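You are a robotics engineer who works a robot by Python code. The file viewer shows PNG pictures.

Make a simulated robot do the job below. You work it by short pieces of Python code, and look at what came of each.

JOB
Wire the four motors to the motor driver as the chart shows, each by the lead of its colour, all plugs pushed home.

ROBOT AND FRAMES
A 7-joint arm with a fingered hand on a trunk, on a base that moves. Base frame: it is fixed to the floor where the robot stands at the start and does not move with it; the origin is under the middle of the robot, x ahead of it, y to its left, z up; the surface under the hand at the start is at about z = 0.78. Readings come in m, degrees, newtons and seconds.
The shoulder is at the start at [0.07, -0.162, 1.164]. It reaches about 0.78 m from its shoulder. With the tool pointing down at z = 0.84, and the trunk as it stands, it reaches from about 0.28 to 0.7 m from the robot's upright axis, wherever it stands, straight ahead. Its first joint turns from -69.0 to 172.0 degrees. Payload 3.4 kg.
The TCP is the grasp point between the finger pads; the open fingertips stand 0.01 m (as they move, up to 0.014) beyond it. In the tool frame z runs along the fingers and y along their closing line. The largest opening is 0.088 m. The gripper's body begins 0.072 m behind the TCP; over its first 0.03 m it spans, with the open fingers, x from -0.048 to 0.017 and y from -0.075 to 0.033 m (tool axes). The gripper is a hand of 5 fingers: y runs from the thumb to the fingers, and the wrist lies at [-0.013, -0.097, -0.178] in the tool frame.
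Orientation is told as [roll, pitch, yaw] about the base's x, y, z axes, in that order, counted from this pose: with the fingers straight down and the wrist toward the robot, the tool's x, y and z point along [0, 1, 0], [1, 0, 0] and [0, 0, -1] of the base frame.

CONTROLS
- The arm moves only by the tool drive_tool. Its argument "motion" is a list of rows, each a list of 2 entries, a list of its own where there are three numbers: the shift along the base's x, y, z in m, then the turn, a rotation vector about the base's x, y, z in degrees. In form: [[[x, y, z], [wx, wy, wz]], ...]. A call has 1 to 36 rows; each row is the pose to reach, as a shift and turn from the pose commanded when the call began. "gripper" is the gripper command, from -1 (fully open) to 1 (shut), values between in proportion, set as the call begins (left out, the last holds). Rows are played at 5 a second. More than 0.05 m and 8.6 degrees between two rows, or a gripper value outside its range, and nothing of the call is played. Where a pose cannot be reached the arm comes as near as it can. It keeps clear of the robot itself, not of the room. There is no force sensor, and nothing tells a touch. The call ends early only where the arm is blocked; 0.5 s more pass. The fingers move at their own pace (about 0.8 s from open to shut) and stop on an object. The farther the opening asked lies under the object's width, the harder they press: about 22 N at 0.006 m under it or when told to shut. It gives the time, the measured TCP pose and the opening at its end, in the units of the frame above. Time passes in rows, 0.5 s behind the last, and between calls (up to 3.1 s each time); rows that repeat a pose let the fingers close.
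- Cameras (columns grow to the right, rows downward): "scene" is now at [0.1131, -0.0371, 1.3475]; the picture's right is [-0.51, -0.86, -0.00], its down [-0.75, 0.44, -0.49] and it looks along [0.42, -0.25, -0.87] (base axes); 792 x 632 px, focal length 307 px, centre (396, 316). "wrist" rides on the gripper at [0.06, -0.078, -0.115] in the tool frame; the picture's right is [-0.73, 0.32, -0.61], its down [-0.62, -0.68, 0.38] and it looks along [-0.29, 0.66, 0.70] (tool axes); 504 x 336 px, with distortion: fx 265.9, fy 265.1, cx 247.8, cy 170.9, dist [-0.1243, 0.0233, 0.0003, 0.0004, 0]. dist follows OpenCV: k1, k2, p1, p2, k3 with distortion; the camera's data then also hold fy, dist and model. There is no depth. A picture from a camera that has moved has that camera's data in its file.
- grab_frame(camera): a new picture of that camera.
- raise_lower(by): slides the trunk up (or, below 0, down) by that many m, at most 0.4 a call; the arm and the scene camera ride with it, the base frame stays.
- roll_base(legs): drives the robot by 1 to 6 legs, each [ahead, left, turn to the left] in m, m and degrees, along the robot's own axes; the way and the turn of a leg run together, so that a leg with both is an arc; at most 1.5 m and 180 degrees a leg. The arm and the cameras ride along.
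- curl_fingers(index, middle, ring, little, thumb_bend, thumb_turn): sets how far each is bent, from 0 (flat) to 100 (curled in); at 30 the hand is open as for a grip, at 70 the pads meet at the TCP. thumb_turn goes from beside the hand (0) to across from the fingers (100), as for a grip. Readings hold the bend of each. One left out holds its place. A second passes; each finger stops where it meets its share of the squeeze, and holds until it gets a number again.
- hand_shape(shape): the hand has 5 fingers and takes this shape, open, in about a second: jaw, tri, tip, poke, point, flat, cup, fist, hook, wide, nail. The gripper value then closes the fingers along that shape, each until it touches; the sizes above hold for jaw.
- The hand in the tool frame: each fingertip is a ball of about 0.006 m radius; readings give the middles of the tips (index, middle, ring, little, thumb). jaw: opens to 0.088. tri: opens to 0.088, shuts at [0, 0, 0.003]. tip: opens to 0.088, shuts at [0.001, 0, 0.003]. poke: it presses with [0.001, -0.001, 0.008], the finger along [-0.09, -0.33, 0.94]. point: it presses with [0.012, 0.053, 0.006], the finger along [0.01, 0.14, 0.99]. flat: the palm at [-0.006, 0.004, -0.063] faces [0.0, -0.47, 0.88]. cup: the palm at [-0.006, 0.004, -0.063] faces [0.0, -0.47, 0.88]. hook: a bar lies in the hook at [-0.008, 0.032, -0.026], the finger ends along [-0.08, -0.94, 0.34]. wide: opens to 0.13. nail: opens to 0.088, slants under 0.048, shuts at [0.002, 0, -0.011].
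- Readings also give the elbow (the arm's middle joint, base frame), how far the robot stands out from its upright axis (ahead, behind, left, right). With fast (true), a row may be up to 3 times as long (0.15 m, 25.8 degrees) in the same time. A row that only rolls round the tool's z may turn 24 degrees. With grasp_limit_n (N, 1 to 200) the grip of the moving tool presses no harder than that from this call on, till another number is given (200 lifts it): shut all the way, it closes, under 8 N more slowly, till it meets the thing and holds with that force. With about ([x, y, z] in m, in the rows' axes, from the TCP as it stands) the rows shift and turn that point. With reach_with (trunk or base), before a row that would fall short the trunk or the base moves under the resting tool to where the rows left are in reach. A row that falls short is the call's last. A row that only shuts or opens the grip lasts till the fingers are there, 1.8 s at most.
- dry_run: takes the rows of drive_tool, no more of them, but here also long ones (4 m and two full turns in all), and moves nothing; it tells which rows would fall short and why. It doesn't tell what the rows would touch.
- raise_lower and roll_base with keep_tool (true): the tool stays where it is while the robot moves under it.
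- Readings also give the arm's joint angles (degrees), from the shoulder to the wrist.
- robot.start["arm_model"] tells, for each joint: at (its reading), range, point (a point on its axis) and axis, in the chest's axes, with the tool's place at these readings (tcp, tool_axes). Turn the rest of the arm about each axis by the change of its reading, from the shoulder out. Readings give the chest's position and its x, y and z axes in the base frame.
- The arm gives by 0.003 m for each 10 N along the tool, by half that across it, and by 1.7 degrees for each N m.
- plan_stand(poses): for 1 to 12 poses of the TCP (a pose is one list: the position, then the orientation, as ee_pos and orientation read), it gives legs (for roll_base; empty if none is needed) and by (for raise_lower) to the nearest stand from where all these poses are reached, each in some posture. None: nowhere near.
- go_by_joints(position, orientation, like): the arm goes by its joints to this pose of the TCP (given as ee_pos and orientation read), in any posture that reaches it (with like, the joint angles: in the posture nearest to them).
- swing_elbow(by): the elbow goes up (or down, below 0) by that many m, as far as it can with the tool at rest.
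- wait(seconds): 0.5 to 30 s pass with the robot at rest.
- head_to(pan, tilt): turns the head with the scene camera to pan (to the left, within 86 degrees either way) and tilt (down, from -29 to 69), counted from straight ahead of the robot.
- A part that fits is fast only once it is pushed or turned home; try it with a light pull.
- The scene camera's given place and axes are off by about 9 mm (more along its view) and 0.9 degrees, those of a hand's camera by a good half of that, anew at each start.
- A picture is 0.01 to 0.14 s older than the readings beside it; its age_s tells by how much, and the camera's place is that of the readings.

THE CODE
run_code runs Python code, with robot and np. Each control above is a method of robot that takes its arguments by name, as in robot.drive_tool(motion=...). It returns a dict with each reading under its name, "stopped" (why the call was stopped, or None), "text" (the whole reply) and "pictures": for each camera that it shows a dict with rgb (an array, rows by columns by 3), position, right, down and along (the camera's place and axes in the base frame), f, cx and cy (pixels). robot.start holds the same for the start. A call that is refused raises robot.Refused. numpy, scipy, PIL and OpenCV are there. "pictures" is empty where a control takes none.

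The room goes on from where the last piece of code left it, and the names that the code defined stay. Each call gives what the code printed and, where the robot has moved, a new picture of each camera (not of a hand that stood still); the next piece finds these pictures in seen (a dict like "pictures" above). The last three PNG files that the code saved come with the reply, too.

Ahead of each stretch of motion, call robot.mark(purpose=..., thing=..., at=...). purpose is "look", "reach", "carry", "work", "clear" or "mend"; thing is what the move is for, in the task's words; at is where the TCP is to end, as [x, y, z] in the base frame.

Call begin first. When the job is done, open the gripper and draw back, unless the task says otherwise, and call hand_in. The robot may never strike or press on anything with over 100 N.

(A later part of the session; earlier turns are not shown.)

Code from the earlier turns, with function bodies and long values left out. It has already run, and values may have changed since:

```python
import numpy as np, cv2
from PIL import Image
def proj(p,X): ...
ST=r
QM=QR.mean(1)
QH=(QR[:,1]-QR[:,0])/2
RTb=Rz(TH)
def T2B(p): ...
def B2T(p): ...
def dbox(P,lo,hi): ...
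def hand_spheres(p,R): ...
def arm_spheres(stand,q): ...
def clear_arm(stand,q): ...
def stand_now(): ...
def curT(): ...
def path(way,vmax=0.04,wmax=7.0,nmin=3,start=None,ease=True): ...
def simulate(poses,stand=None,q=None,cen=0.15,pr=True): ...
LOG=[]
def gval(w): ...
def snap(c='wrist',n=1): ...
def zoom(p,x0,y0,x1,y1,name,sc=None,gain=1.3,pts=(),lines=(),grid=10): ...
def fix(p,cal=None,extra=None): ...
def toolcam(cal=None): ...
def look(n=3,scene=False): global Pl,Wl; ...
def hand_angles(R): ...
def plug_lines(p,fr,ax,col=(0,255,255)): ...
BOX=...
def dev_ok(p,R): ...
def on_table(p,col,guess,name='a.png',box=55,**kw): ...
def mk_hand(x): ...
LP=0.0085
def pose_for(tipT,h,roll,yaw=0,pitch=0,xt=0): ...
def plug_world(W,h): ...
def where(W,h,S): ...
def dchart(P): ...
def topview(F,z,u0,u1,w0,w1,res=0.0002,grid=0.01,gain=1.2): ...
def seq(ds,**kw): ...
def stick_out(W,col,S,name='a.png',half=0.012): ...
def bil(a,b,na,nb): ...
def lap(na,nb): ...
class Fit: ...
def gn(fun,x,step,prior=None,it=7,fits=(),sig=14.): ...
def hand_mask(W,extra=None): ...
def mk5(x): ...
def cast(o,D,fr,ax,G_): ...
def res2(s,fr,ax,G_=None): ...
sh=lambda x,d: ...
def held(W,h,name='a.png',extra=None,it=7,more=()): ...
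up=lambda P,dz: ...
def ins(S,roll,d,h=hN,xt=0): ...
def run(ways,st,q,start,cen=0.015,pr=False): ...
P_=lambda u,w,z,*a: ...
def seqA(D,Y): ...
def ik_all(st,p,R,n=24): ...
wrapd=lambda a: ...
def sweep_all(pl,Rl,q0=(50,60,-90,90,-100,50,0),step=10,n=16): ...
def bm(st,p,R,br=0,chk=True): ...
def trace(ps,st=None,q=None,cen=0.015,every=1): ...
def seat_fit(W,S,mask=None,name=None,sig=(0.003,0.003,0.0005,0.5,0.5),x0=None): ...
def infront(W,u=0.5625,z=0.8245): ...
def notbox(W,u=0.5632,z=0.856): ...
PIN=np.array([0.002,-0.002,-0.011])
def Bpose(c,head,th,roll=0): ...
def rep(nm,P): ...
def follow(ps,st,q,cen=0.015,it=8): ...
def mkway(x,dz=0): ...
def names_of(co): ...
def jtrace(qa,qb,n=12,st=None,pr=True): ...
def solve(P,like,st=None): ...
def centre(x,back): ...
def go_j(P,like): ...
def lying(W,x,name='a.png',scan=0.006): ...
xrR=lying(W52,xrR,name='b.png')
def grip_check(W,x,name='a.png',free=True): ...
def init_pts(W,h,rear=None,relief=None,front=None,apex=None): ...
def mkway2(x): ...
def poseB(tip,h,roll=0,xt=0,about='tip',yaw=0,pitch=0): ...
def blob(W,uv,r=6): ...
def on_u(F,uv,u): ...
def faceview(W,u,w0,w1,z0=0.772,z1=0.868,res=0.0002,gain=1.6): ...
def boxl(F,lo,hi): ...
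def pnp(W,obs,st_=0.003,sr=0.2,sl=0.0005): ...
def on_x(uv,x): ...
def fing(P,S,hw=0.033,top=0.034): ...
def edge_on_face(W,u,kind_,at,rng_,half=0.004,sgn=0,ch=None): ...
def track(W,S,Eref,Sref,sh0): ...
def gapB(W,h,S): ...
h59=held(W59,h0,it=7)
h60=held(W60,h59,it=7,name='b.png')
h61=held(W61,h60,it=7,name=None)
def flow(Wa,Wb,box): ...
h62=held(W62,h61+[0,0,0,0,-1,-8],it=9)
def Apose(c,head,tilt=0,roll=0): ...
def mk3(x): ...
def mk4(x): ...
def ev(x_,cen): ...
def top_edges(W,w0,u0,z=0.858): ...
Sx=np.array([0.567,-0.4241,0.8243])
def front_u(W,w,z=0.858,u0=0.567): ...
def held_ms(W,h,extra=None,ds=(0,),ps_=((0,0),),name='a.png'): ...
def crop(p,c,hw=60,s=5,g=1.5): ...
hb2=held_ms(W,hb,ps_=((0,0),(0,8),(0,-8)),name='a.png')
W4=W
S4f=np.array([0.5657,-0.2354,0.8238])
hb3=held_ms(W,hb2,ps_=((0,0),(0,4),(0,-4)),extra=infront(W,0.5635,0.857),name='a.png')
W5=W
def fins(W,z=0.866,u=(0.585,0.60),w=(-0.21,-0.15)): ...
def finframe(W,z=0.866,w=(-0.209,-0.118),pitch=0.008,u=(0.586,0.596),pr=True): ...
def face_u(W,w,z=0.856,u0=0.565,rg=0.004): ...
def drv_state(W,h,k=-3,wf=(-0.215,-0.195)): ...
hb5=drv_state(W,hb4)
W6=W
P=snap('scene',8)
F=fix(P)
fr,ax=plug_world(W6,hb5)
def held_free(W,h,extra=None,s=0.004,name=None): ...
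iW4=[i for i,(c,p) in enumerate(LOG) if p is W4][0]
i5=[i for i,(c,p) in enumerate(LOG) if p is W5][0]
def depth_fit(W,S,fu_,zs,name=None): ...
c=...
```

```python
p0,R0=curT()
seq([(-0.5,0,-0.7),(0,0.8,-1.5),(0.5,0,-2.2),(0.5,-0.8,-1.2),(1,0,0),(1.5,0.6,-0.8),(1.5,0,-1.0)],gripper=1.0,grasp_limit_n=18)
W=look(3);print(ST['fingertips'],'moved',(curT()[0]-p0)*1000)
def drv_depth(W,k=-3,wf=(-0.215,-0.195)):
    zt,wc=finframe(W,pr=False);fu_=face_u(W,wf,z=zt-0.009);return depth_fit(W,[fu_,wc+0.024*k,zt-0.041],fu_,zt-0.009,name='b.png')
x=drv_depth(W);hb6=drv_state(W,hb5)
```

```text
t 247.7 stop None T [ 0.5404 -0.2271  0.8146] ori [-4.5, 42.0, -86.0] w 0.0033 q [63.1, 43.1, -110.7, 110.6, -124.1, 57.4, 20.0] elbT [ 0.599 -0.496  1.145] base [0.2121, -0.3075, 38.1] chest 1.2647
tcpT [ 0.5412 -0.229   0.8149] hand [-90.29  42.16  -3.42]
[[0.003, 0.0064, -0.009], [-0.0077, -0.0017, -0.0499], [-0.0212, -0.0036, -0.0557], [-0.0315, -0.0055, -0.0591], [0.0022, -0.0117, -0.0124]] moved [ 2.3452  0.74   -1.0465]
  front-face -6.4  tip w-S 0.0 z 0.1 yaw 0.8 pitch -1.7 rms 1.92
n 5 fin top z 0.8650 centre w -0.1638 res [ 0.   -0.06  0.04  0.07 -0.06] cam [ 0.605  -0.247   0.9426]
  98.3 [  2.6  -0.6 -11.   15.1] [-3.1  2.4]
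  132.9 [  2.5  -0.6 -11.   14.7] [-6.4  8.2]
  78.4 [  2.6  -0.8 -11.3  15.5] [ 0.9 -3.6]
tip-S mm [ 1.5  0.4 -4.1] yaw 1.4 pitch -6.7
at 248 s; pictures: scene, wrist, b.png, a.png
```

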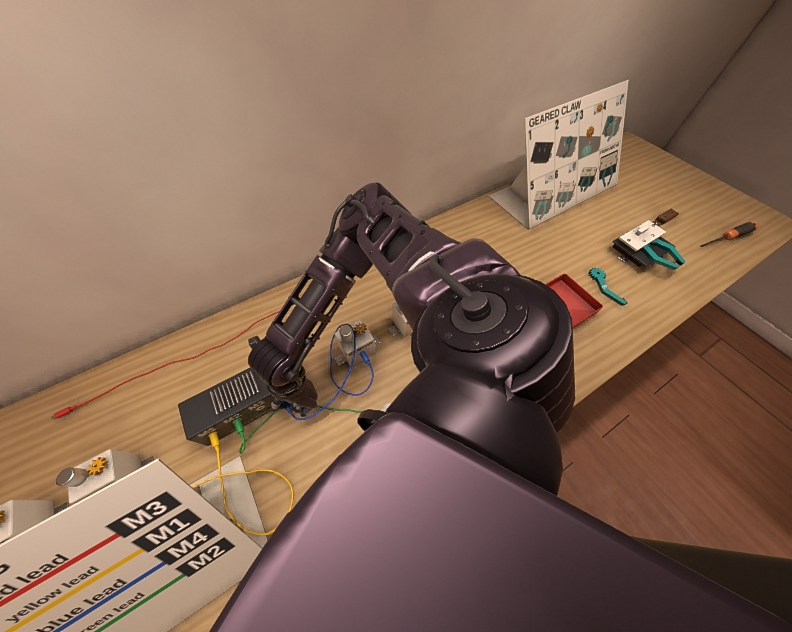

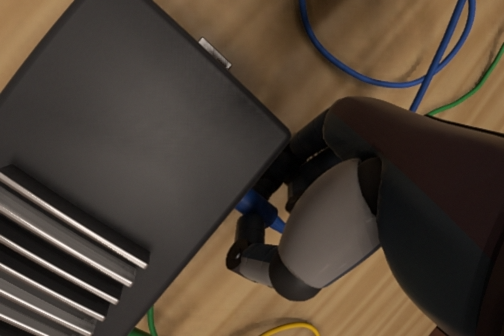

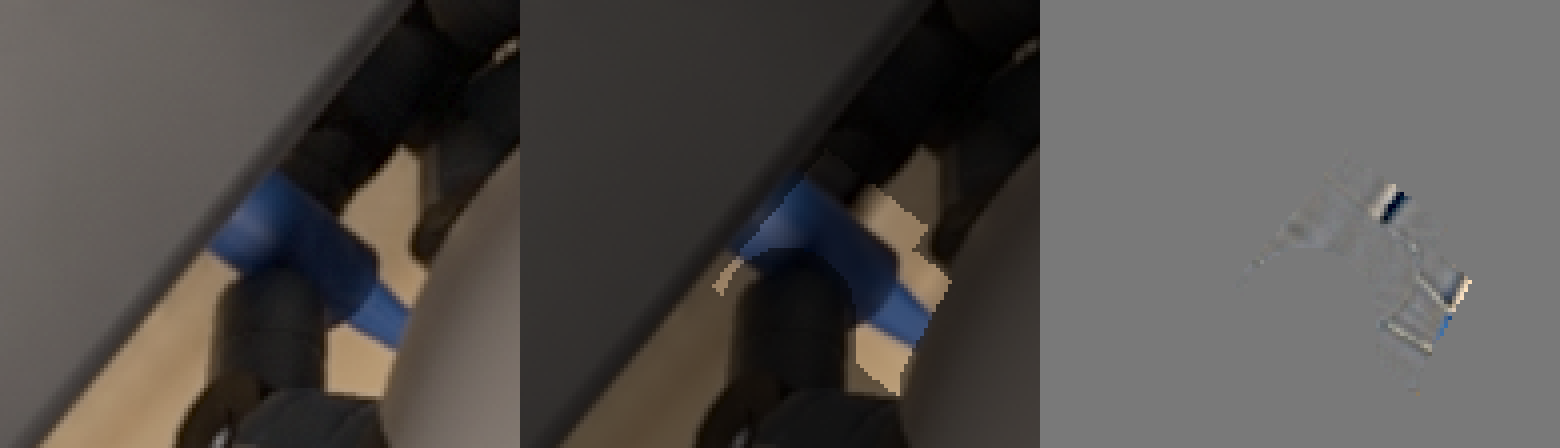

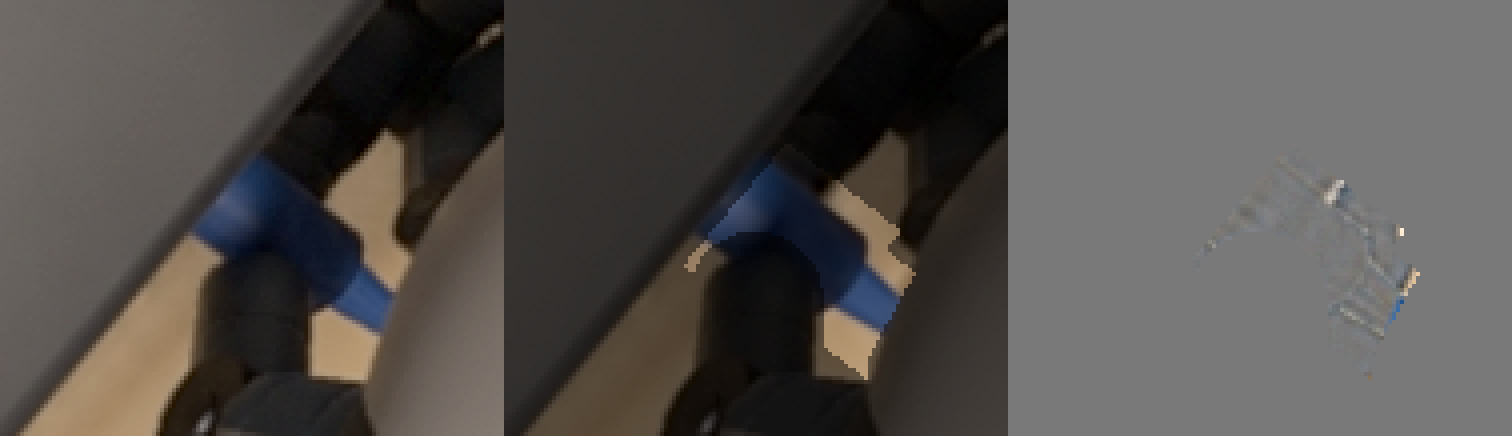

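```python
robot.mark(purpose="work",thing="blue lead's plug into socket M4",at=list(map(float,T2B([0.547,-0.2295,0.8145]))))
p0,R0=curT()
seq([(1.5,-0.5,-0.5),(3,0.3,-0.8),(4.5,-0.5,0.2),(6,0.3,-0.5),(7,-0.3,0),(7.5,-0.2,-0.3)])
W=look(3);print(ST['fingertips'],'moved',(curT()[0]-p0)*1000)
x=drv_depth(W)
```

```text
t 249.0 stop None T [ 0.5468 -0.2278  0.8138] ori [-4.7, 42.0, -85.9] w 0.0028 q [63.3, 43.2, -110.5, 109.5, -123.0, 56.9, 18.5] elbT [ 0.598 -0.492  1.148] base [0.2121, -0.3075, 38.1] chest 1.2643
tcpT [ 0.5456 -0.2292  0.8148] hand [-90.16  42.11  -3.46]
[[0.003, 0.0064, -0.009], [-0.0077, -0.0017, -0.0499], [-0.0212, -0.0036, -0.0557], [-0.0315, -0.0055, -0.0591], [0.0007, -0.0119, -0.0117]] moved [ 4.3957 -0.1649 -0.161 ]
  front-face -1.0  tip w-S 0.2 z 0.0 yaw 0.8 pitch -0.9 rms 2.14
at 249 s; pictures: scene, wrist, b.png
```

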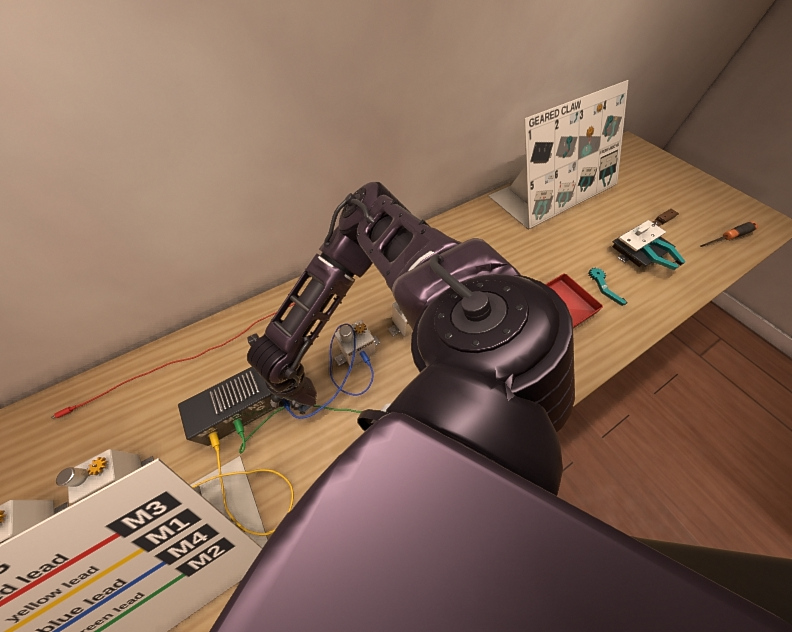

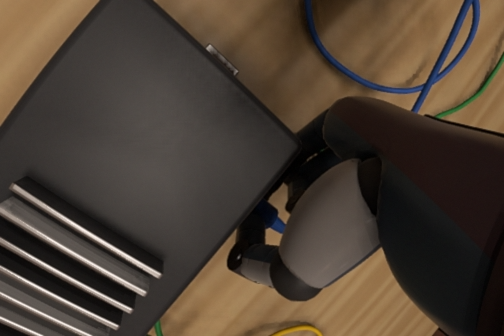

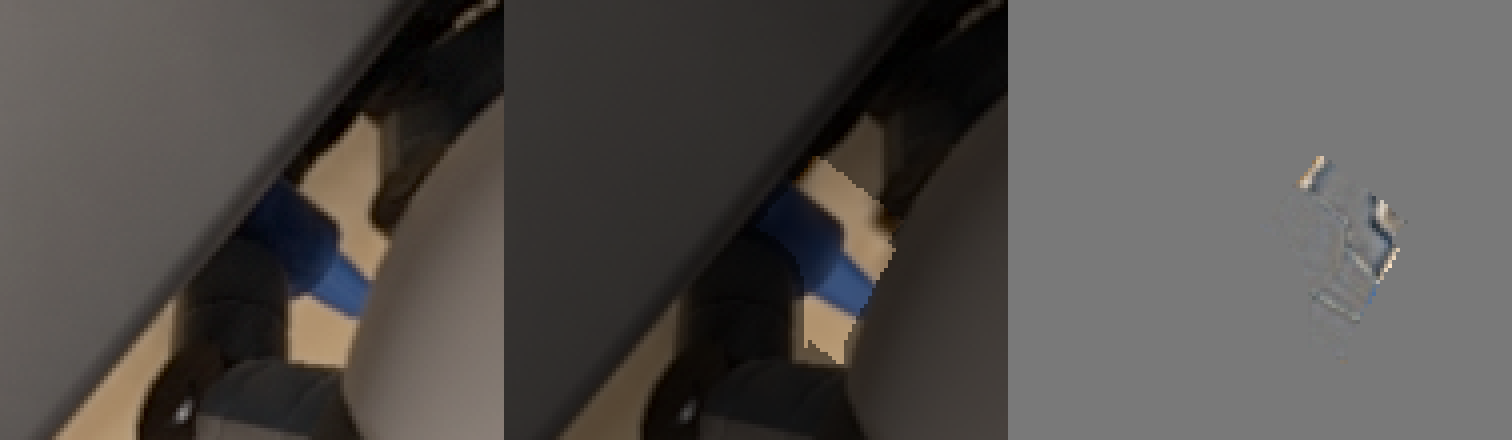

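```python
p,R=curT();zb=-R[:,2]*1000;upv=np.array([0,0,1000.])
e=np.array([-47.,0,0])+zb*0.02+upv*0.025
robot.mark(purpose="clear",thing="blue lead's plug in socket M4",at=list(map(float,T2B(p+e/1000))))
r=seq([(-3,0,0),(-5.5,0,0),(-7,0,0),tuple(np.array([-13,0,0])+zb*0.006),tuple(np.array([-24,0,0])+zb*0.017+upv*0.004),tuple(np.array([-39,0,0])+zb*0.02+upv*0.018),tuple(e)],gripper=gval(0.026))
W=look(3,True);WM4=W
print(B2T(fix(W)['position']))
fu_=face_u(W,(-0.215,-0.195));print(fu_)
Image.fromarray(stick_out(W,'b',[fu_,-0.236,0.8245])).save('a.png')
x=seat_fit(W,[fu_,-0.236,0.8245],mask=infront(W,fu_-0.0015));x=seat_fit(W,[fu_,-0.140,0.8245],mask=infront(W,fu_-0.0015))
Image.fromarray(topview(fix(Pl),0.783,0.36,0.89,-0.62,0.26,res=0.0006,grid=0.05)).save('b.png')
```

```text
t 251.4 stop None T [ 0.5076 -0.2405  0.8546] ori [-4.6, 42.0, -85.9] w 0.0262 q [64.1, 46.7, -109.5, 124.0, -127.6, 64.8, 27.8] elbT [ 0.597 -0.509  1.153] base [0.2121, -0.3075, 38.1] chest 1.2645
tcpT [ 0.5066 -0.2428  0.8537] hand [-90.24  42.1   -3.39]
[ 0.5703 -0.2605  0.9814]
0.5651436633919524
front-S mm [-0.  -0.2  0.1] yaw 0.7 pitch 0.1 sd [0.1 0.1 0.3] rms 1.91
front-S mm [-0.5 -0.3 -0.2] yaw -0.1 pitch 0.2 sd [0.1 0.3 0.4] rms 2.09
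at 251 s; pictures: scene, wrist, a.png, b.png
```

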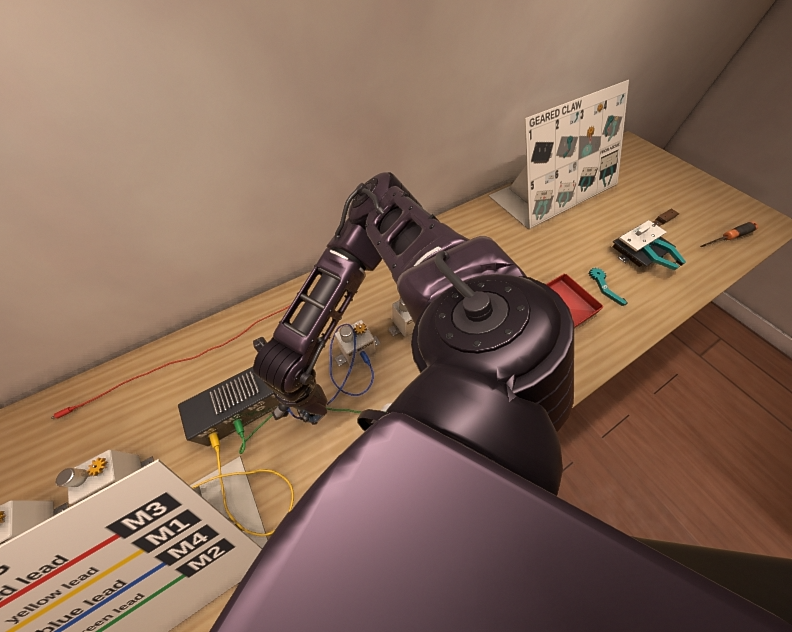

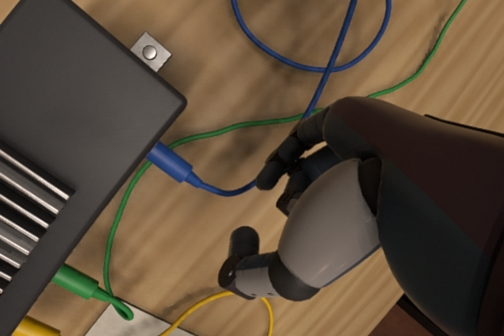

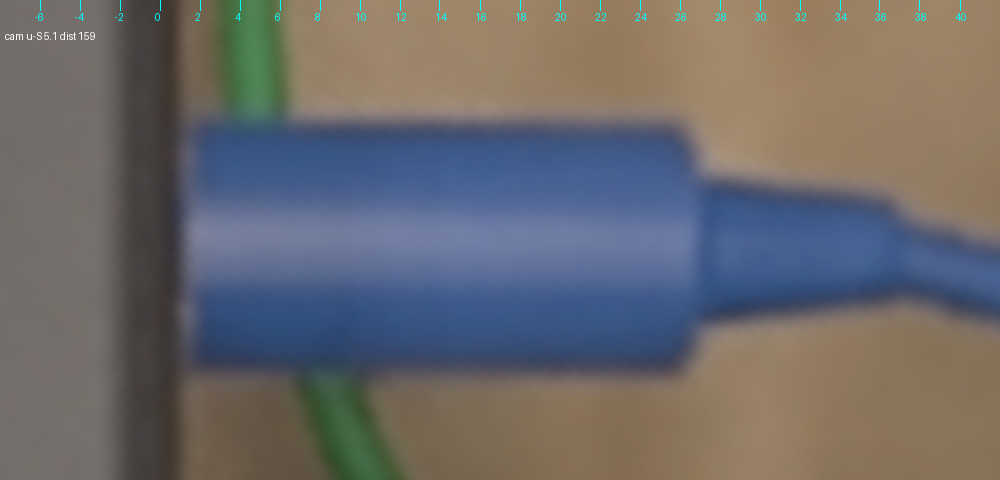

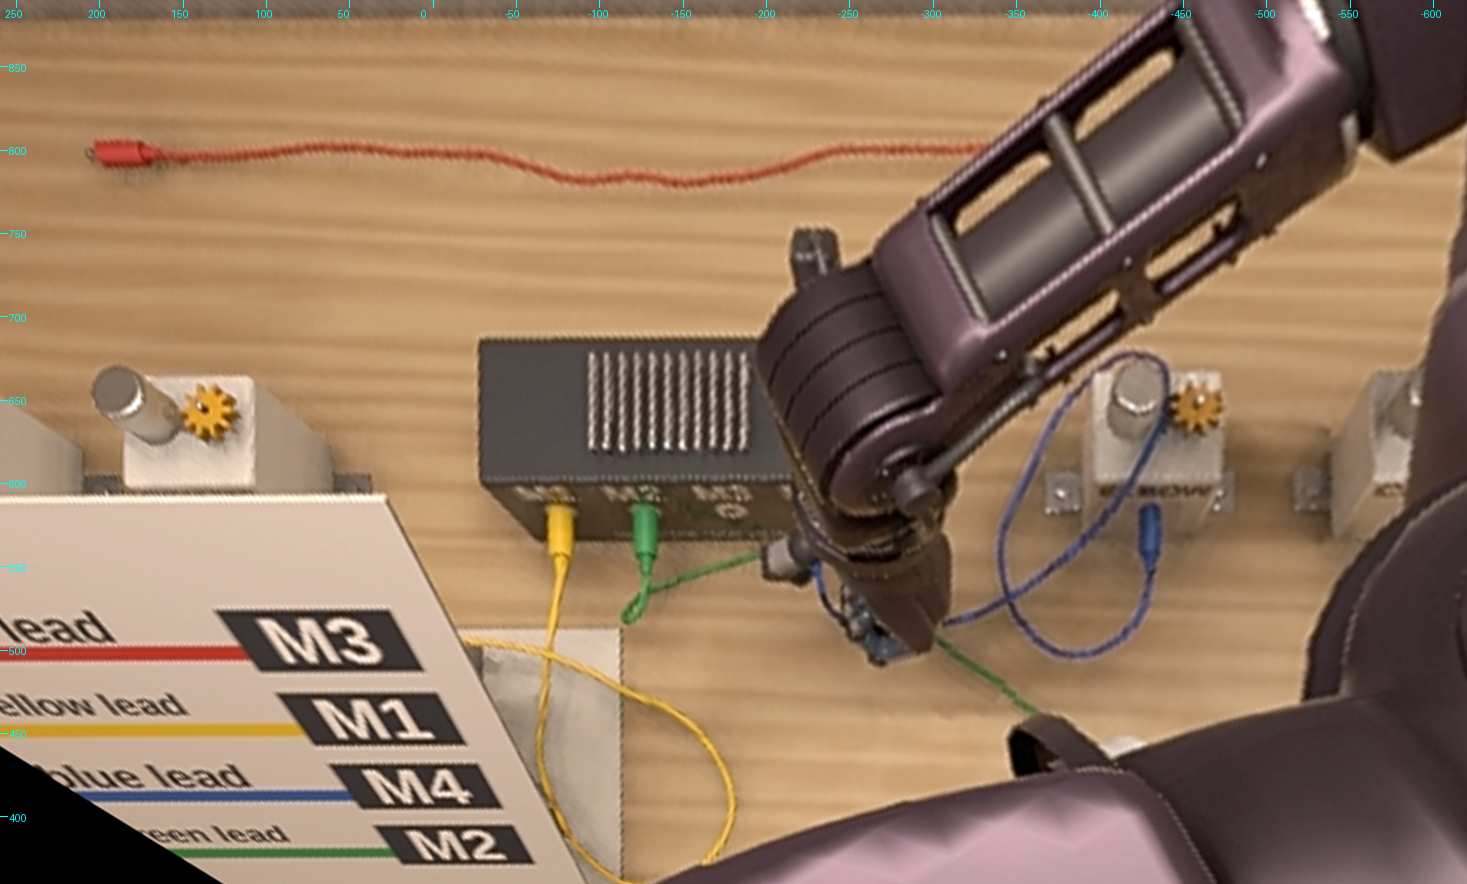

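```python
BOX['pM4']=([0.527,-0.242,0.818],[0.565,-0.230,0.831]);BOX['drv'][0][0]=0.565
S3=np.array([0.565,-0.188,0.8245])
print(h59,h60,h61,h62,PIN)
def clr(P,keys=('drv','pM2','pM4')):
    C,r=hand_spheres(*P);return {k:int(round(1000*(dbox(C,*BOX[k])-r).min())) for k in keys}|{'tab':int(1000*(C[:,2]-r-0.78).min()),'ch':int(1000*(dchart(C)-r).min())}
hB=np.array([.002,-.002,-.011,.017,180,-33])
st=stand_now()
for roll in (-25,-12,0,12):
    for d,xt in ((0.002,0),(0.0085,15)):
        Pp=poseB(S3+[d,0,0],hB,roll,xt,about='pinch');m,q=bm(st,*Pp)
        print('B',roll,xt,clr(Pp),round(m),None if q is None else q.round())
h0=np.array([0.002,-0.002,-0.0112,0.017,0,-6])
for roll in (0,10,20,30,38):
    Pp=pose_for(S3+[0.0085,0,0],h0,roll);m,q=bm(st,*Pp,br=1);print('A',roll,clr(Pp),round(m),None if q is None else q.round())
```

```text
[  0.0036  -0.0034  -0.0119   0.0155 182.0597 -34.7011] [  0.0037  -0.0033  -0.0121   0.0154 181.9593 -36.1732] [  0.0037  -0.0031  -0.0124   0.0159 183.2041 -37.8839] [  0.0043  -0.0033  -0.0138   0.0162 179.0303 -45.9225] [ 0.002 -0.002 -0.011]
B -25 0 {'drv': 5, 'pM2': 11, 'pM4': -3, 'tab': 28, 'ch': 122} 38 [  6.  42. -61. 106. -53. -26.  55.]
B -25 15 {'drv': 10, 'pM2': 10, 'pM4': -5, 'tab': 17, 'ch': 121} 41 [ -6.  32. -48. 103. -74. -27.  54.]
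B -12 0 {'drv': 7, 'pM2': 9, 'pM4': 3, 'tab': 34, 'ch': 117} 32 [ 15.  42. -70. 112. -25. -40.  30.]
B -12 15 {'drv': 10, 'pM2': 8, 'pM4': 1, 'tab': 34, 'ch': 117} 36 [-15.  17. -28. 108. -23. -23. -19.]
B 0 0 {'drv': 6, 'pM2': 4, 'pM4': 4, 'tab': 35, 'ch': 113} 30 [  2.  31. -47. 114.  -4. -51. -10.]
B 0 15 {'drv': 9, 'pM2': 1, 'pM4': 4, 'tab': 35, 'ch': 111} 33 [  0.  29. -51. 111. -28. -48.  -2.]
B 12 0 {'drv': 2, 'pM2': -3, 'pM4': 7, 'tab': 30, 'ch': 92} 16 [ -8.   5. -23. 113.  -4. -65. -49.]
B 12 15 {'drv': 8, 'pM2': -3, 'pM4': 6, 'tab': 29, 'ch': 92} 28 [-13.   5. -25. 112. -18. -51. -50.]
A 0 {'drv': 7, 'pM2': 4, 'pM4': 9, 'tab': 36, 'ch': 26} -99 None
A 10 {'drv': 7, 'pM2': 6, 'pM4': 2, 'tab': 32, 'ch': 20} -99 None
A 20 {'drv': 7, 'pM2': 9, 'pM4': -5, 'tab': 27, 'ch': 28} -99 None
A 30 {'drv': 7, 'pM2': 14, 'pM4': -8, 'tab': 24, 'ch': 50} 16 [  74.   23. -123.  102. -117.   65.   36.]
A 38 {'drv': 5, 'pM2': 18, 'pM4': -8, 'tab': 21, 'ch': 73} 21 [  72.   28. -122.  106. -126.   60.   39.]
at 251 s; pictures: none, as the robot has not moved
```

```python
print(QM-QH,QM+QH)
BOX['bloop']=([0.58,-0.44,0.85],[0.645,-0.39,0.895])
for th in (24,30,37):
    Gr=Bpose(centre(xrR,0.0185),xrR[2],th)
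    if th==24:Gr=up(Gr,0.05)
    print(th,Gr[0],dev_ok(*Gr))
    for br in (1,-1):
        m,q=bm(st,*Gr,br=br);print('   ',br,round(m),None if q is None else (q.round(),{k:round(v,3) for k,v in clear_arm(st,q).items()}))
print(ST['joint angles'])
for i in range(66,78):print(i,LOG[i][0],LOG[i][1]['st']['time_s'],LOG[i][1]['st']['joint angles'])
```

```text
[ -66.  -23. -147.    2. -164.  -81. -172.] [170. 147. 147. 144. 164.  81. 172.]
24 [ 0.8025 -0.4777  0.8273] {'chart': 0.346, 'table': 0.048, 'wall': 0.057, 'dev': 0.058}
    1 15 (array([  74.,   55., -125.,   80., -149.,   55.,  -89.]), {'chart': np.float64(0.336), 'table': np.float64(0.165), 'wall': np.float64(0.145), 'dev': np.float64(0.067), 'self': np.float64(0.103)})
    -1 24 (array([  69.,   57., -117.,   80.,   29.,  -57.,   87.]), {'chart': np.float64(0.336), 'table': np.float64(0.165), 'wall': np.float64(0.145), 'dev': np.float64(0.067), 'self': np.float64(0.104)})
30 [ 0.8025 -0.4787  0.778 ] {'chart': 0.345, 'table': -0.003, 'wall': 0.057, 'dev': 0.034}
    1 17 (array([  67.,   45., -130.,   67., -147.,   54.,  -86.]), {'chart': np.float64(0.329), 'table': np.float64(0.108), 'wall': np.float64(0.145), 'dev': np.float64(0.024), 'self': np.float64(0.089)})
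    -1 25 (array([  63.,   47., -121.,   67.,   30.,  -56.,   90.]), {'chart': np.float64(0.33), 'table': np.float64(0.108), 'wall': np.float64(0.145), 'dev': np.float64(0.024), 'self': np.float64(0.09)})
37 [ 0.8025 -0.4796  0.7789] {'chart': 0.335, 'table': -0.003, 'wall': 0.057, 'dev': 0.029}
    1 16 (array([  63.,   42., -124.,   63., -148.,   61.,  -93.]), {'chart': np.float64(0.317), 'table': np.float64(0.099), 'wall': np.float64(0.145), 'dev': np.float64(0.019), 'self': np.float64(0.084)})
    -1 20 (array([  63.,   42., -124.,   63.,   32.,  -61.,   87.]), {'chart': np.float64(0.317), 'table': np.float64(0.099), 'wall': np.float64(0.145), 'dev': np.float64(0.019), 'self': np.float64(0.084)})
[64.1, 46.7, -109.5, 124.0, -127.6, 64.8, 27.8]
66 wrist 144.9 [57.1, 30.7, -99.2, 98.4, -123.5, 59.7, 21.2]
67 wrist 145.8 [56.8, 30.6, -99.1, 98.4, -125.1, 60.0, 23.0]
68 wrist 147.9 [64.1, 47.1, -96.7, 126.4, -122.7, 70.4, 30.3]
69 scene 147.9 [64.1, 47.1, -96.7, 126.4, -122.7, 70.4, 30.3]
70 wrist 151.1 [16.7, 65.5, -49.7, 93.5, 14.5, -68.9, 71.0]
71 scene 151.1 [16.7, 65.5, -49.7, 93.5, 14.5, -68.9, 71.0]
72 wrist 152.7 [20.7, 52.1, -55.1, 77.3, 2.9, -73.4, 65.7]
73 scene 152.7 [20.7, 52.1, -55.1, 77.3, 2.9, -73.4, 65.7]
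74 wrist 155.5 [18.4, 58.1, -51.7, 84.9, 8.4, -71.6, 67.3]
75 wrist 160.6 [6.1, 98.5, -101.7, 113.0, -99.1, -47.4, 108.9]
76 scene 160.6 [6.1, 98.5, -101.7, 113.0, -99.1, -47.4, 108.9]
77 wrist 162.2 [8.2, 87.3, -97.0, 94.8, -119.6, -49.3, 141.3]
at 251 s; pictures: none, as the robot has not moved
```

```python
Gr=Bpose(centre(xrR,0.0185),xrR[2],37);Gp=up(Bpose(centre(xrR,0.0185),xrR[2],26),0.05)
Pv=poseB(S3+[-0.035,-0.02,0.05],hB,-8);Pi=poseB(S3+[0.002,0,0],hB,-8);Ph=poseB(S3+[0.0085,0,0],hB,-8,15,about='pinch')
for Pp in (Pv,Pi,Ph):
    print(Pp[0],hand_angles(Pp[1]))
    for br in (1,-1):
        m,q=bm(st,*Pp,br=br);print('   ',br,round(m),None if q is None else (q.round(),{k:round(float(v),3) for k,v in clear_arm(st,q).items()}))
way=[up(Gr,0.03),P_(0.77,-0.43,0.90,8,0,-36),P_(0.68,-0.33,0.95,35,2,-35),P_(0.57,-0.27,0.95,65,5,-34),P_(0.51,-0.23,0.91,85,8,-33),Pv,Pi,Ph]
ps=path(way,start=Gr,vmax=0.04,wmax=8)
print('branch2');q=trace(ps,q=[25,48,-60,63,0,-73,66],cen=0.03,every=2)
print('branch1');q=trace(ps,q=[63,42,-124,63,-148,61,-93],cen=0.03,every=2)
```

```text
[ 0.5122 -0.2049  0.8667] [ 84.8356  -9.513  -32.6386]
    1 9 (array([  61.,   40., -127.,  129.,  155.,   70., -118.]), {'chart': 0.159, 'table': 0.178, 'wall': 0.254, 'dev': 0.134, 'self': 0.05})
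    -1 15 (array([ 17.,  47., -74., 129., -19., -56.,  24.]), {'chart': 0.159, 'table': 0.178, 'wall': 0.358, 'dev': 0.128, 'self': 0.05})
[ 0.5492 -0.1849  0.8167] [ 84.8356  -9.513  -32.6386]
    1 11 (array([  61.,   36., -129.,  113.,  153.,   61., -109.]), {'chart': 0.141, 'table': 0.128, 'wall': 0.254, 'dev': 0.093, 'self': 0.074})
    -1 31 (array([ 20.,  42., -73., 113., -20., -45.,  27.]), {'chart': 0.141, 'table': 0.128, 'wall': 0.355, 'dev': 0.091, 'self': 0.081})
[ 0.5575 -0.1852  0.819 ] [ 81.2135 -11.8617 -47.3844]
    1 25 (array([  23.,   40.,  -85.,  109.,  139.,   56., -143.]), {'chart': 0.136, 'table': 0.103, 'wall': 0.35, 'dev': 0.094, 'self': 0.076})
    -1 35 (array([ -6.,  28., -44., 109., -34., -36.,   3.]), {'chart': 0.136, 'table': 0.103, 'wall': 0.416, 'dev': 0.099, 'self': 0.057})
branch2
0 [ 0.802 -0.48   0.799] [32, 46, -58, 69, 5, -72, 58] m9 e0.000 arm ch318 dev30 self88 | hand ch329 dev40 tab17 wall57
2 [ 0.787 -0.455  0.871] [36, 55, -61, 90, 11, -81, 56] m0 e0.013 arm ch281 dev84 self101 | hand ch291 dev57 tab89 wall74
4 [ 0.753 -0.407  0.918] [59, 60, -90, 107, 20, -81, 65] m0 e0.036 arm ch230 dev133 self107 | hand ch241 dev74 tab136 wall113
6 [ 0.702 -0.349  0.947] [91, 52, -129, 122, 26, -81, 79] m0 e0.025 arm ch181 dev171 self99 | hand ch182 dev70 tab165 wall170
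8 [ 0.647 -0.309  0.95 ] [101, 39, -145, 132, 23, -81, 90] m0 e0.011 arm ch157 dev187 self84 | hand ch152 dev88 tab168 wall226
10 [ 0.588 -0.28   0.95 ] [100, 30, -147, 140, 16, -81, 91] m0 e0.027 arm ch151 dev212 self73 | hand ch145 dev90 tab167 wall286
12 [ 0.532 -0.249  0.936] [95, 21, -147, 144, 11, -81, 89] m0 e0.038 arm ch148 dev228 self53 | hand ch97 dev78 tab152 wall346
14 [ 0.51  -0.221  0.897] [80, 29, -141, 137, -5, -81, 71] m0 e0.011 arm ch147 dev185 self45 | hand ch79 dev70 tab115 wall371
16 [ 0.52  -0.197  0.849] [61, 39, -127, 124, -26, -68, 65] m13 e0.000 arm ch150 dev121 self67 | hand ch89 dev23 tab69 wall361
18 [ 0.554 -0.185  0.817] [51, 38, -117, 111, -31, -63, 60] m18 e0.000 arm ch139 dev88 self76 | hand ch118 dev4 tab36 wall333
20 [ 0.558 -0.185  0.819] [42, 38, -109, 109, -39, -66, 52] m15 e0.000 arm ch136 dev86 self74 | hand ch117 dev4 tab36 wall338
branch1
0 [ 0.802 -0.48   0.799] [66, 45, -123, 69, -148, 64, -94] m16 e0.000 arm ch316 dev30 self89 | hand ch329 dev40 tab17 wall57
2 [ 0.787 -0.455  0.871] [77, 54, -123, 90, -151, 74, -98] m7 e0.000 arm ch281 dev84 self101 | hand ch291 dev57 tab89 wall74
4 [ 0.753 -0.407  0.918] [85, 55, -125, 107, -152, 81, -100] m0 e0.001 arm ch231 dev132 self103 | hand ch241 dev74 tab136 wall113
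6 [ 0.702 -0.349  0.947] [98, 47, -139, 122, -152, 81, -94] m0 e0.007 arm ch181 dev171 self95 | hand ch182 dev70 tab165 wall170
8 [ 0.647 -0.309  0.95 ] [102, 38, -147, 132, -157, 81, -89] m0 e0.007 arm ch157 dev187 self83 | hand ch152 dev88 tab168 wall226
10 [ 0.588 -0.28   0.95 ] [100, 30, -147, 140, -164, 81, -89] m0 e0.027 arm ch151 dev212 self73 | hand ch145 dev90 tab167 wall286
12 [ 0.532 -0.249  0.936] [96, 20, -147, 144, -164, 81, -90] m0 e0.039 arm ch147 dev230 self53 | hand ch97 dev78 tab152 wall346
14 [ 0.51  -0.221  0.897] [87, 19, -147, 139, -164, 81, -96] m0 e0.082 arm ch144 dev206 self42 | hand ch79 dev70 tab115 wall371
16 [ 0.52  -0.197  0.849] [80, 18, -147, 131, -164, 81, -89] m0 e0.143 arm ch132 dev177 self44 | hand ch89 dev23 tab69 wall361
18 [ 0.554 -0.185  0.817] [78, 8, -147, 118, -164, 81, -79] m0 e0.120 arm ch81 dev149 self38 | hand ch118 dev4 tab36 wall333
20 [ 0.558 -0.185  0.819] [78, 1, -147, 117, -164, 81, -77] m0 e0.141 arm ch72 dev167 self26 | hand ch117 dev4 tab36 wall338
at 251 s; pictures: none, as the robot has not moved
```

```python
def tryway(way,start,q0,pr=False,cen=0.03,vmax=0.04,wmax=8,st=None):
    ps=path(way,start=start,vmax=vmax,wmax=wmax)
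    return ps,simulate(ps,stand=st,q=q0,cen=cen,pr=pr)
qg=solve(Gr,[45,46,-90,63,18,-66,75]);print(qg.round())
for rl in (-15,-25,-35):
    Pv=poseB(S3+[-0.04,-0.005,0.04],hB,-14)
    way=[(Gr[0]+[0,0,0.03],Gr[1]),P_(0.785,-0.43,0.875,5,rl*0.6,-36),P_(0.71,-0.31,0.925,28,rl,-36),P_(0.61,-0.22,0.93,55,rl,-38),P_(0.53,-0.19,0.905,76,rl*0.8,-36),Pv]
    ps,o=tryway(way,Gr,qg,pr=True)
q=trace(ps,q=qg,cen=0.03,every=1)
```

```text
[ 47.  46. -90.  63.  18. -67.  73.]
sim n 17 err 0.1151 marg 0 {'a_chart': 0.092, 'a_table': 0.118, 'a_wall': 0.145, 'a_dev': 0.03, 'a_self': 0.042, 'h_chart': 0.066, 'h_table': 0.017, 'h_wall': 0.057, 'h_dev': 0.035} q [  36.   46. -100.  124.  -33.  -58.   50.]
sim n 17 err 0.0624 marg 0 {'a_chart': 0.119, 'a_table': 0.118, 'a_wall': 0.145, 'a_dev': 0.03, 'a_self': 0.023, 'h_chart': 0.07, 'h_table': 0.017, 'h_wall': 0.057, 'h_dev': 0.035} q [  1.  40. -56. 124. -22. -44.  15.]
sim n 19 err 0.0507 marg 0 {'a_chart': 0.129, 'a_table': 0.118, 'a_wall': 0.145, 'a_dev': 0.03, 'a_self': 0.029, 'h_chart': 0.073, 'h_table': 0.017, 'h_wall': 0.057, 'h_dev': 0.035} q [  4.  41. -61. 124. -24. -45.  20.]
0 [ 0.802 -0.48   0.798] [48, 49, -89, 69, 18, -70, 72] m11 e0.000 arm ch319 dev30 self92 | hand ch329 dev40 tab17 wall57
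1 [ 0.801 -0.476  0.828] [49, 53, -89, 78, 14, -75, 76] m6 e0.000 arm ch304 dev37 self98 | hand ch314 dev47 tab48 wall61
2 [ 0.796 -0.458  0.851] [49, 54, -89, 87, 6, -81, 82] m0 e0.002 arm ch277 dev38 self100 | hand ch287 dev45 tab69 wall71
3 [ 0.787 -0.436  0.87 ] [47, 54, -88, 93, -2, -81, 85] m0 e0.039 arm ch247 dev45 self99 | hand ch258 dev42 tab84 wall83
4 [ 0.777 -0.413  0.887] [37, 53, -75, 99, -13, -81, 80] m0 e0.051 arm ch224 dev55 self99 | hand ch236 dev45 tab98 wall98
5 [ 0.761 -0.383  0.902] [17, 46, -48, 105, -29, -81, 64] m0 e0.028 arm ch201 dev62 self90 | hand ch212 dev49 tab111 wall117
6 [ 0.74  -0.351  0.915] [9, 39, -38, 109, -39, -81, 56] m0 e0.000 arm ch177 dev67 self78 | hand ch187 dev51 tab122 wall139
7 [ 0.719 -0.321  0.924] [5, 35, -37, 113, -46, -77, 54] m4 e0.000 arm ch157 dev78 self71 | hand ch167 dev52 tab128 wall164
8 [ 0.696 -0.293  0.926] [2, 32, -37, 115, -50, -72, 51] m9 e0.000 arm ch145 dev91 self67 | hand ch155 dev54 tab129 wall189
9 [ 0.669 -0.265  0.928] [-1, 31, -38, 118, -53, -68, 48] m13 e0.000 arm ch135 dev108 self63 | hand ch137 dev56 tab129 wall218
10 [ 0.64 -0.24  0.93] [-3, 29, -40, 121, -54, -63, 45] m18 e0.000 arm ch129 dev124 self60 | hand ch116 dev56 tab130 wall249
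11 [ 0.612 -0.221  0.93 ] [-4, 30, -43, 123, -55, -59, 44] m21 e0.000 arm ch132 dev138 self52 | hand ch106 dev54 tab130 wall279
12 [ 0.584 -0.208  0.927] [-6, 31, -45, 125, -53, -56, 40] m19 e0.000 arm ch138 dev150 self38 | hand ch106 dev50 tab131 wall309
13 [ 0.555 -0.197  0.919] [-6, 32, -48, 127, -50, -53, 37] m17 e0.000 arm ch146 dev158 self29 | hand ch86 dev54 tab125 wall337
14 [ 0.534 -0.19   0.908] [-6, 35, -51, 127, -47, -49, 35] m17 e0.000 arm ch154 dev159 self29 | hand ch76 dev61 tab116 wall355
15 [ 0.521 -0.19   0.896] [-4, 38, -53, 128, -40, -48, 30] m16 e0.000 arm ch159 dev155 self33 | hand ch73 dev59 tab106 wall365
16 [ 0.512 -0.189  0.879] [-1, 40, -57, 127, -33, -47, 25] m17 e0.000 arm ch159 dev147 self40 | hand ch73 dev50 tab92 wall372
17 [ 0.508 -0.189  0.864] [3, 41, -59, 125, -27, -46, 22] m19 e0.000 arm ch158 dev139 self48 | hand ch75 dev40 tab80 wall375
18 [ 0.507 -0.189  0.857] [4, 41, -61, 124, -24, -45, 20] m20 e0.000 arm ch156 dev134 self53 | hand ch77 dev35 tab74 wall375
at 251 s; pictures: none, as the robot has not moved
```

```python
Pv=poseB(S3+[-0.04,-0.005,0.04],hB,-10);qv=solve(Pv,[10,44,-66,124,-22,-48,22]);print(qv.round())
for t in np.linspace(0,1,6):
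    q=qg+(qv-qg)*t;_,_,p_,R_=arm_spheres(st,q);print(t,p_.round(3),hand_angles(R_).round())
for (a,b,c) in (((8,4,-30),(35,0,-32),(60,-12,-34)),((10,5,-28),(38,-3,-30),(62,-16,-34)),((12,4,-28),(42,-8,-32),(66,-20,-36))):
    way=[(Gr[0]+[0,0,0.028],Gr[1]),P_(0.79,-0.42,0.865,*a),P_(0.72,-0.30,0.915,*b),P_(0.62,-0.22,0.92,*c),P_(0.535,-0.19,0.90,78,-18,-35),Pv]
    ps,o=tryway(way,Gr,qg,pr=True)
q=trace(ps,q=qg,cen=0.03,every=1)
```

```text
[ 11.  42. -67. 125. -21. -52.  20.]
0.0 [ 0.802 -0.48   0.779] [  1.  -0. -37.]
0.2 [ 0.744 -0.409  0.747] [ 27.   9. -34.]
0.4 [ 0.68  -0.34   0.738] [ 48.  11. -30.]
0.6000000000000001 [ 0.614 -0.278  0.754] [ 65.   7. -27.]
0.8 [ 0.555 -0.227  0.794] [ 77.  -1. -27.]
1.0 [ 0.507 -0.19   0.857] [ 84. -12. -32.]
sim n 17 err 0.0150 marg 0 {'a_chart': 0.12, 'a_table': 0.118, 'a_wall': 0.145, 'a_dev': 0.03, 'a_self': 0.045, 'h_chart': 0.071, 'h_table': 0.016, 'h_wall': 0.057, 'h_dev': 0.037} q [ 32.  45. -93. 125. -26. -59.  40.]
sim n 17 err 0.0000 marg 1 {'a_chart': 0.132, 'a_table': 0.118, 'a_wall': 0.145, 'a_dev': 0.03, 'a_self': 0.045, 'h_chart': 0.071, 'h_table': 0.016, 'h_wall': 0.057, 'h_dev': 0.037} q [ 30.  45. -91. 125. -26. -58.  39.]
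sim n 17 err 0.0000 marg 5 {'a_chart': 0.141, 'a_table': 0.118, 'a_wall': 0.145, 'a_dev': 0.03, 'a_self': 0.045, 'h_chart': 0.071, 'h_table': 0.016, 'h_wall': 0.057, 'h_dev': 0.037} q [ 29.  45. -90. 125. -26. -58.  38.]
0 [ 0.802 -0.48   0.798] [48, 49, -89, 69, 18, -70, 72] m11 e0.000 arm ch319 dev30 self92 | hand ch329 dev40 tab16 wall57
1 [ 0.801 -0.469  0.829] [51, 54, -88, 79, 20, -70, 68] m11 e0.000 arm ch311 dev57 self100 | hand ch321 dev54 tab47 wall59
2 [ 0.794 -0.437  0.854] [54, 57, -87, 87, 23, -71, 65] m10 e0.000 arm ch293 dev85 self103 | hand ch303 dev63 tab73 wall67
3 [ 0.786 -0.408  0.872] [56, 58, -87, 93, 23, -71, 63] m10 e0.000 arm ch274 dev102 self105 | hand ch284 dev77 tab91 wall78
4 [ 0.774 -0.38   0.887] [56, 58, -88, 100, 18, -72, 63] m9 e0.000 arm ch247 dev111 self105 | hand ch258 dev79 tab107 wall95
5 [ 0.758 -0.352  0.9  ] [56, 58, -89, 106, 13, -74, 63] m7 e0.000 arm ch221 dev121 self105 | hand ch232 dev76 tab121 wall114
6 [ 0.739 -0.325  0.91 ] [56, 57, -90, 112, 8, -75, 62] m6 e0.000 arm ch198 dev127 self104 | hand ch206 dev78 tab132 wall136
7 [ 0.719 -0.299  0.915] [54, 56, -90, 116, 1, -76, 61] m5 e0.000 arm ch178 dev128 self102 | hand ch186 dev83 tab135 wall159
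8 [ 0.696 -0.274  0.917] [51, 55, -91, 120, -6, -76, 61] m5 e0.000 arm ch163 dev127 self101 | hand ch168 dev67 tab136 wall185
9 [ 0.667 -0.25   0.919] [48, 53, -91, 123, -14, -76, 60] m5 e0.000 arm ch151 dev125 self98 | hand ch151 dev58 tab135 wall216
10 [ 0.637 -0.229  0.92 ] [43, 51, -90, 125, -22, -75, 59] m6 e0.000 arm ch147 dev125 self95 | hand ch139 dev57 tab134 wall249
11 [ 0.605 -0.213  0.919] [39, 49, -90, 128, -28, -74, 56] m7 e0.000 arm ch145 dev129 self85 | hand ch125 dev52 tab132 wall282
12 [ 0.566 -0.198  0.912] [35, 46, -90, 129, -30, -73, 51] m8 e0.000 arm ch141 dev129 self62 | hand ch94 dev48 tab125 wall319
13 [ 0.536 -0.19   0.901] [31, 45, -89, 130, -33, -71, 48] m10 e0.000 arm ch145 dev125 self46 | hand ch75 dev55 tab115 wall348
14 [ 0.519 -0.19   0.884] [30, 45, -90, 129, -30, -66, 43] m15 e0.000 arm ch148 dev124 self45 | hand ch71 dev54 tab101 wall364
15 [ 0.51  -0.19   0.866] [30, 45, -90, 127, -27, -61, 40] m17 e0.000 arm ch148 dev122 self51 | hand ch72 dev43 tab84 wall373
16 [ 0.507 -0.19   0.857] [29, 45, -90, 125, -26, -58, 38] m19 e0.000 arm ch148 dev120 self56 | hand ch74 dev37 tab76 wall375
at 251 s; pictures: none, as the robot has not moved
```

```python
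qn=np.array(ST['joint angles'])
for dz,th in ((0.05,26),(0.10,24),(0.15,20)):
    Gp=up(Bpose(centre(xrR,0.0185),xrR[2],th),dz);qp=solve(Gp,[45,55,-88,85,20,-62,72]);print(dz,qp.round());w=jtrace(qn,qp,n=10,pr=(dz==0.10));print({k:round(float(v),3) for k,v in w.items()})
```

```text
0.05 [ 49.  58. -85.  80.  22. -65.  73.]
{'chart': 0.126, 'table': 0.163, 'wall': 0.145, 'dev': 0.058, 'self': 0.09, 'hchart': 0.085, 'htable': 0.048, 'hwall': 0.051, 'hdev': 0.025}
0.1 [ 53.  64. -83.  89.  26. -69.  71.]
0.00 [ 0.507 -0.24   0.855] z [-0.   0.7 -0.7] arm ch126 dev145 self90 tab222| hand ch136 dev25 tab59 wall305
0.10 [ 0.486 -0.221  0.861] z [-0.1  0.7 -0.7] arm ch134 dev137 self93 tab218| hand ch132 dev43 tab64 wall298
0.20 [ 0.488 -0.193  0.879] z [ 0.   0.8 -0.6] arm ch146 dev129 self95 tab214| hand ch101 dev61 tab82 wall295
0.30 [ 0.516 -0.165  0.901] z [ 0.2  0.8 -0.5] arm ch162 dev120 self97 tab211| hand ch78 dev53 tab108 wall292
0.40 [ 0.569 -0.149  0.921] z [ 0.4  0.8 -0.5] arm ch181 dev113 self99 tab208| hand ch86 dev53 tab133 wall271
0.50 [ 0.639 -0.153  0.933] z [ 0.6  0.6 -0.6] arm ch202 dev106 self102 tab207| hand ch134 dev62 tab145 wall241
0.60 [ 0.714 -0.185  0.935] z [ 0.7  0.4 -0.6] arm ch226 dev100 self104 tab206| hand ch198 dev79 tab149 wall180
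0.70 [ 0.777 -0.242  0.926] z [ 0.7  0.1 -0.7] arm ch251 dev96 self106 tab207| hand ch257 dev77 tab140 wall111
0.80 [ 0.817 -0.319  0.91 ] z [ 0.5 -0.1 -0.8] arm ch278 dev96 self108 tab208| hand ch282 dev73 tab126 wall65
0.90 [ 0.825 -0.402  0.891] z [ 0.3 -0.3 -0.9] arm ch305 dev102 self110 tab211| hand ch314 dev73 tab112 wall49
1.00 [ 0.802 -0.478  0.877] z [ 0.  -0.4 -0.9] arm ch333 dev112 self113 tab215| hand ch343 dev81 tab98 wall57
{'chart': 0.126, 'table': 0.206, 'wall': 0.145, 'dev': 0.096, 'self': 0.09, 'hchart': 0.078, 'htable': 0.059, 'hwall': 0.049, 'hdev': 0.025}
0.15 [ 56.  70. -81.  97.  32. -70.  68.]
{'chart': 0.126, 'table': 0.222, 'wall': 0.145, 'dev': 0.125, 'self': 0.09, 'hchart': 0.074, 'htable': 0.059, 'hwall': 0.047, 'hdev': 0.025}
at 251 s; pictures: none, as the robot has not moved
```

```python
Gp=up(Bpose(centre(xrR,0.0185),xrR[2],28),0.05);qp=solve(Gp,[45,56,-84,80,20,-65,72]);print(qp.round(),jtrace(qn,qp,n=14,pr=False))
robot.mark(purpose="reach",thing="red lead's right plug",at=list(map(float,T2B(Gr[0]))))
go_j(Gp,qp)
W=look(3,True);xrR=on_table(W,'r',xrR,name='a.png');xrR=lying(W,xrR,name='b.png')
```

```text
[ 47.  57. -83.  79.  21. -67.  72.] {'chart': np.float64(0.12570487550125747), 'table': np.float64(0.16080702423823717), 'wall': np.float64(0.14502539633461714), 'dev': np.float64(0.057210201340462244), 'self': np.float64(0.09022419503733534), 'hchart': np.float64(0.08280468805604269), 'htable': np.float64(0.04756674310813059), 'hwall': np.float64(0.047776520393168605), 'hdev': np.float64(0.024665138393402106)}
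t 255.2 stop None T [ 0.8026 -0.4784  0.8266] ori [-28.0, -0.1, 7.7] w 0.0262 q [44.0, 56.5, -77.3, 79.7, 18.9, -68.3, 69.4] elbT [ 0.558 -0.574  1.129] base [0.2121, -0.3075, 38.1] chest 1.2642
tcpT [ 0.8021 -0.4806  0.8263] hand [  0.31  -0.04 -28.05]
edge bias 0.30 plug [  0.8002  -0.4889 -89.7115] rms 0.08 30
lying [  0.8002  -0.4895 -89.7702] rms 1.44
at 255 s; pictures: scene, wrist, a.png, b.png
```

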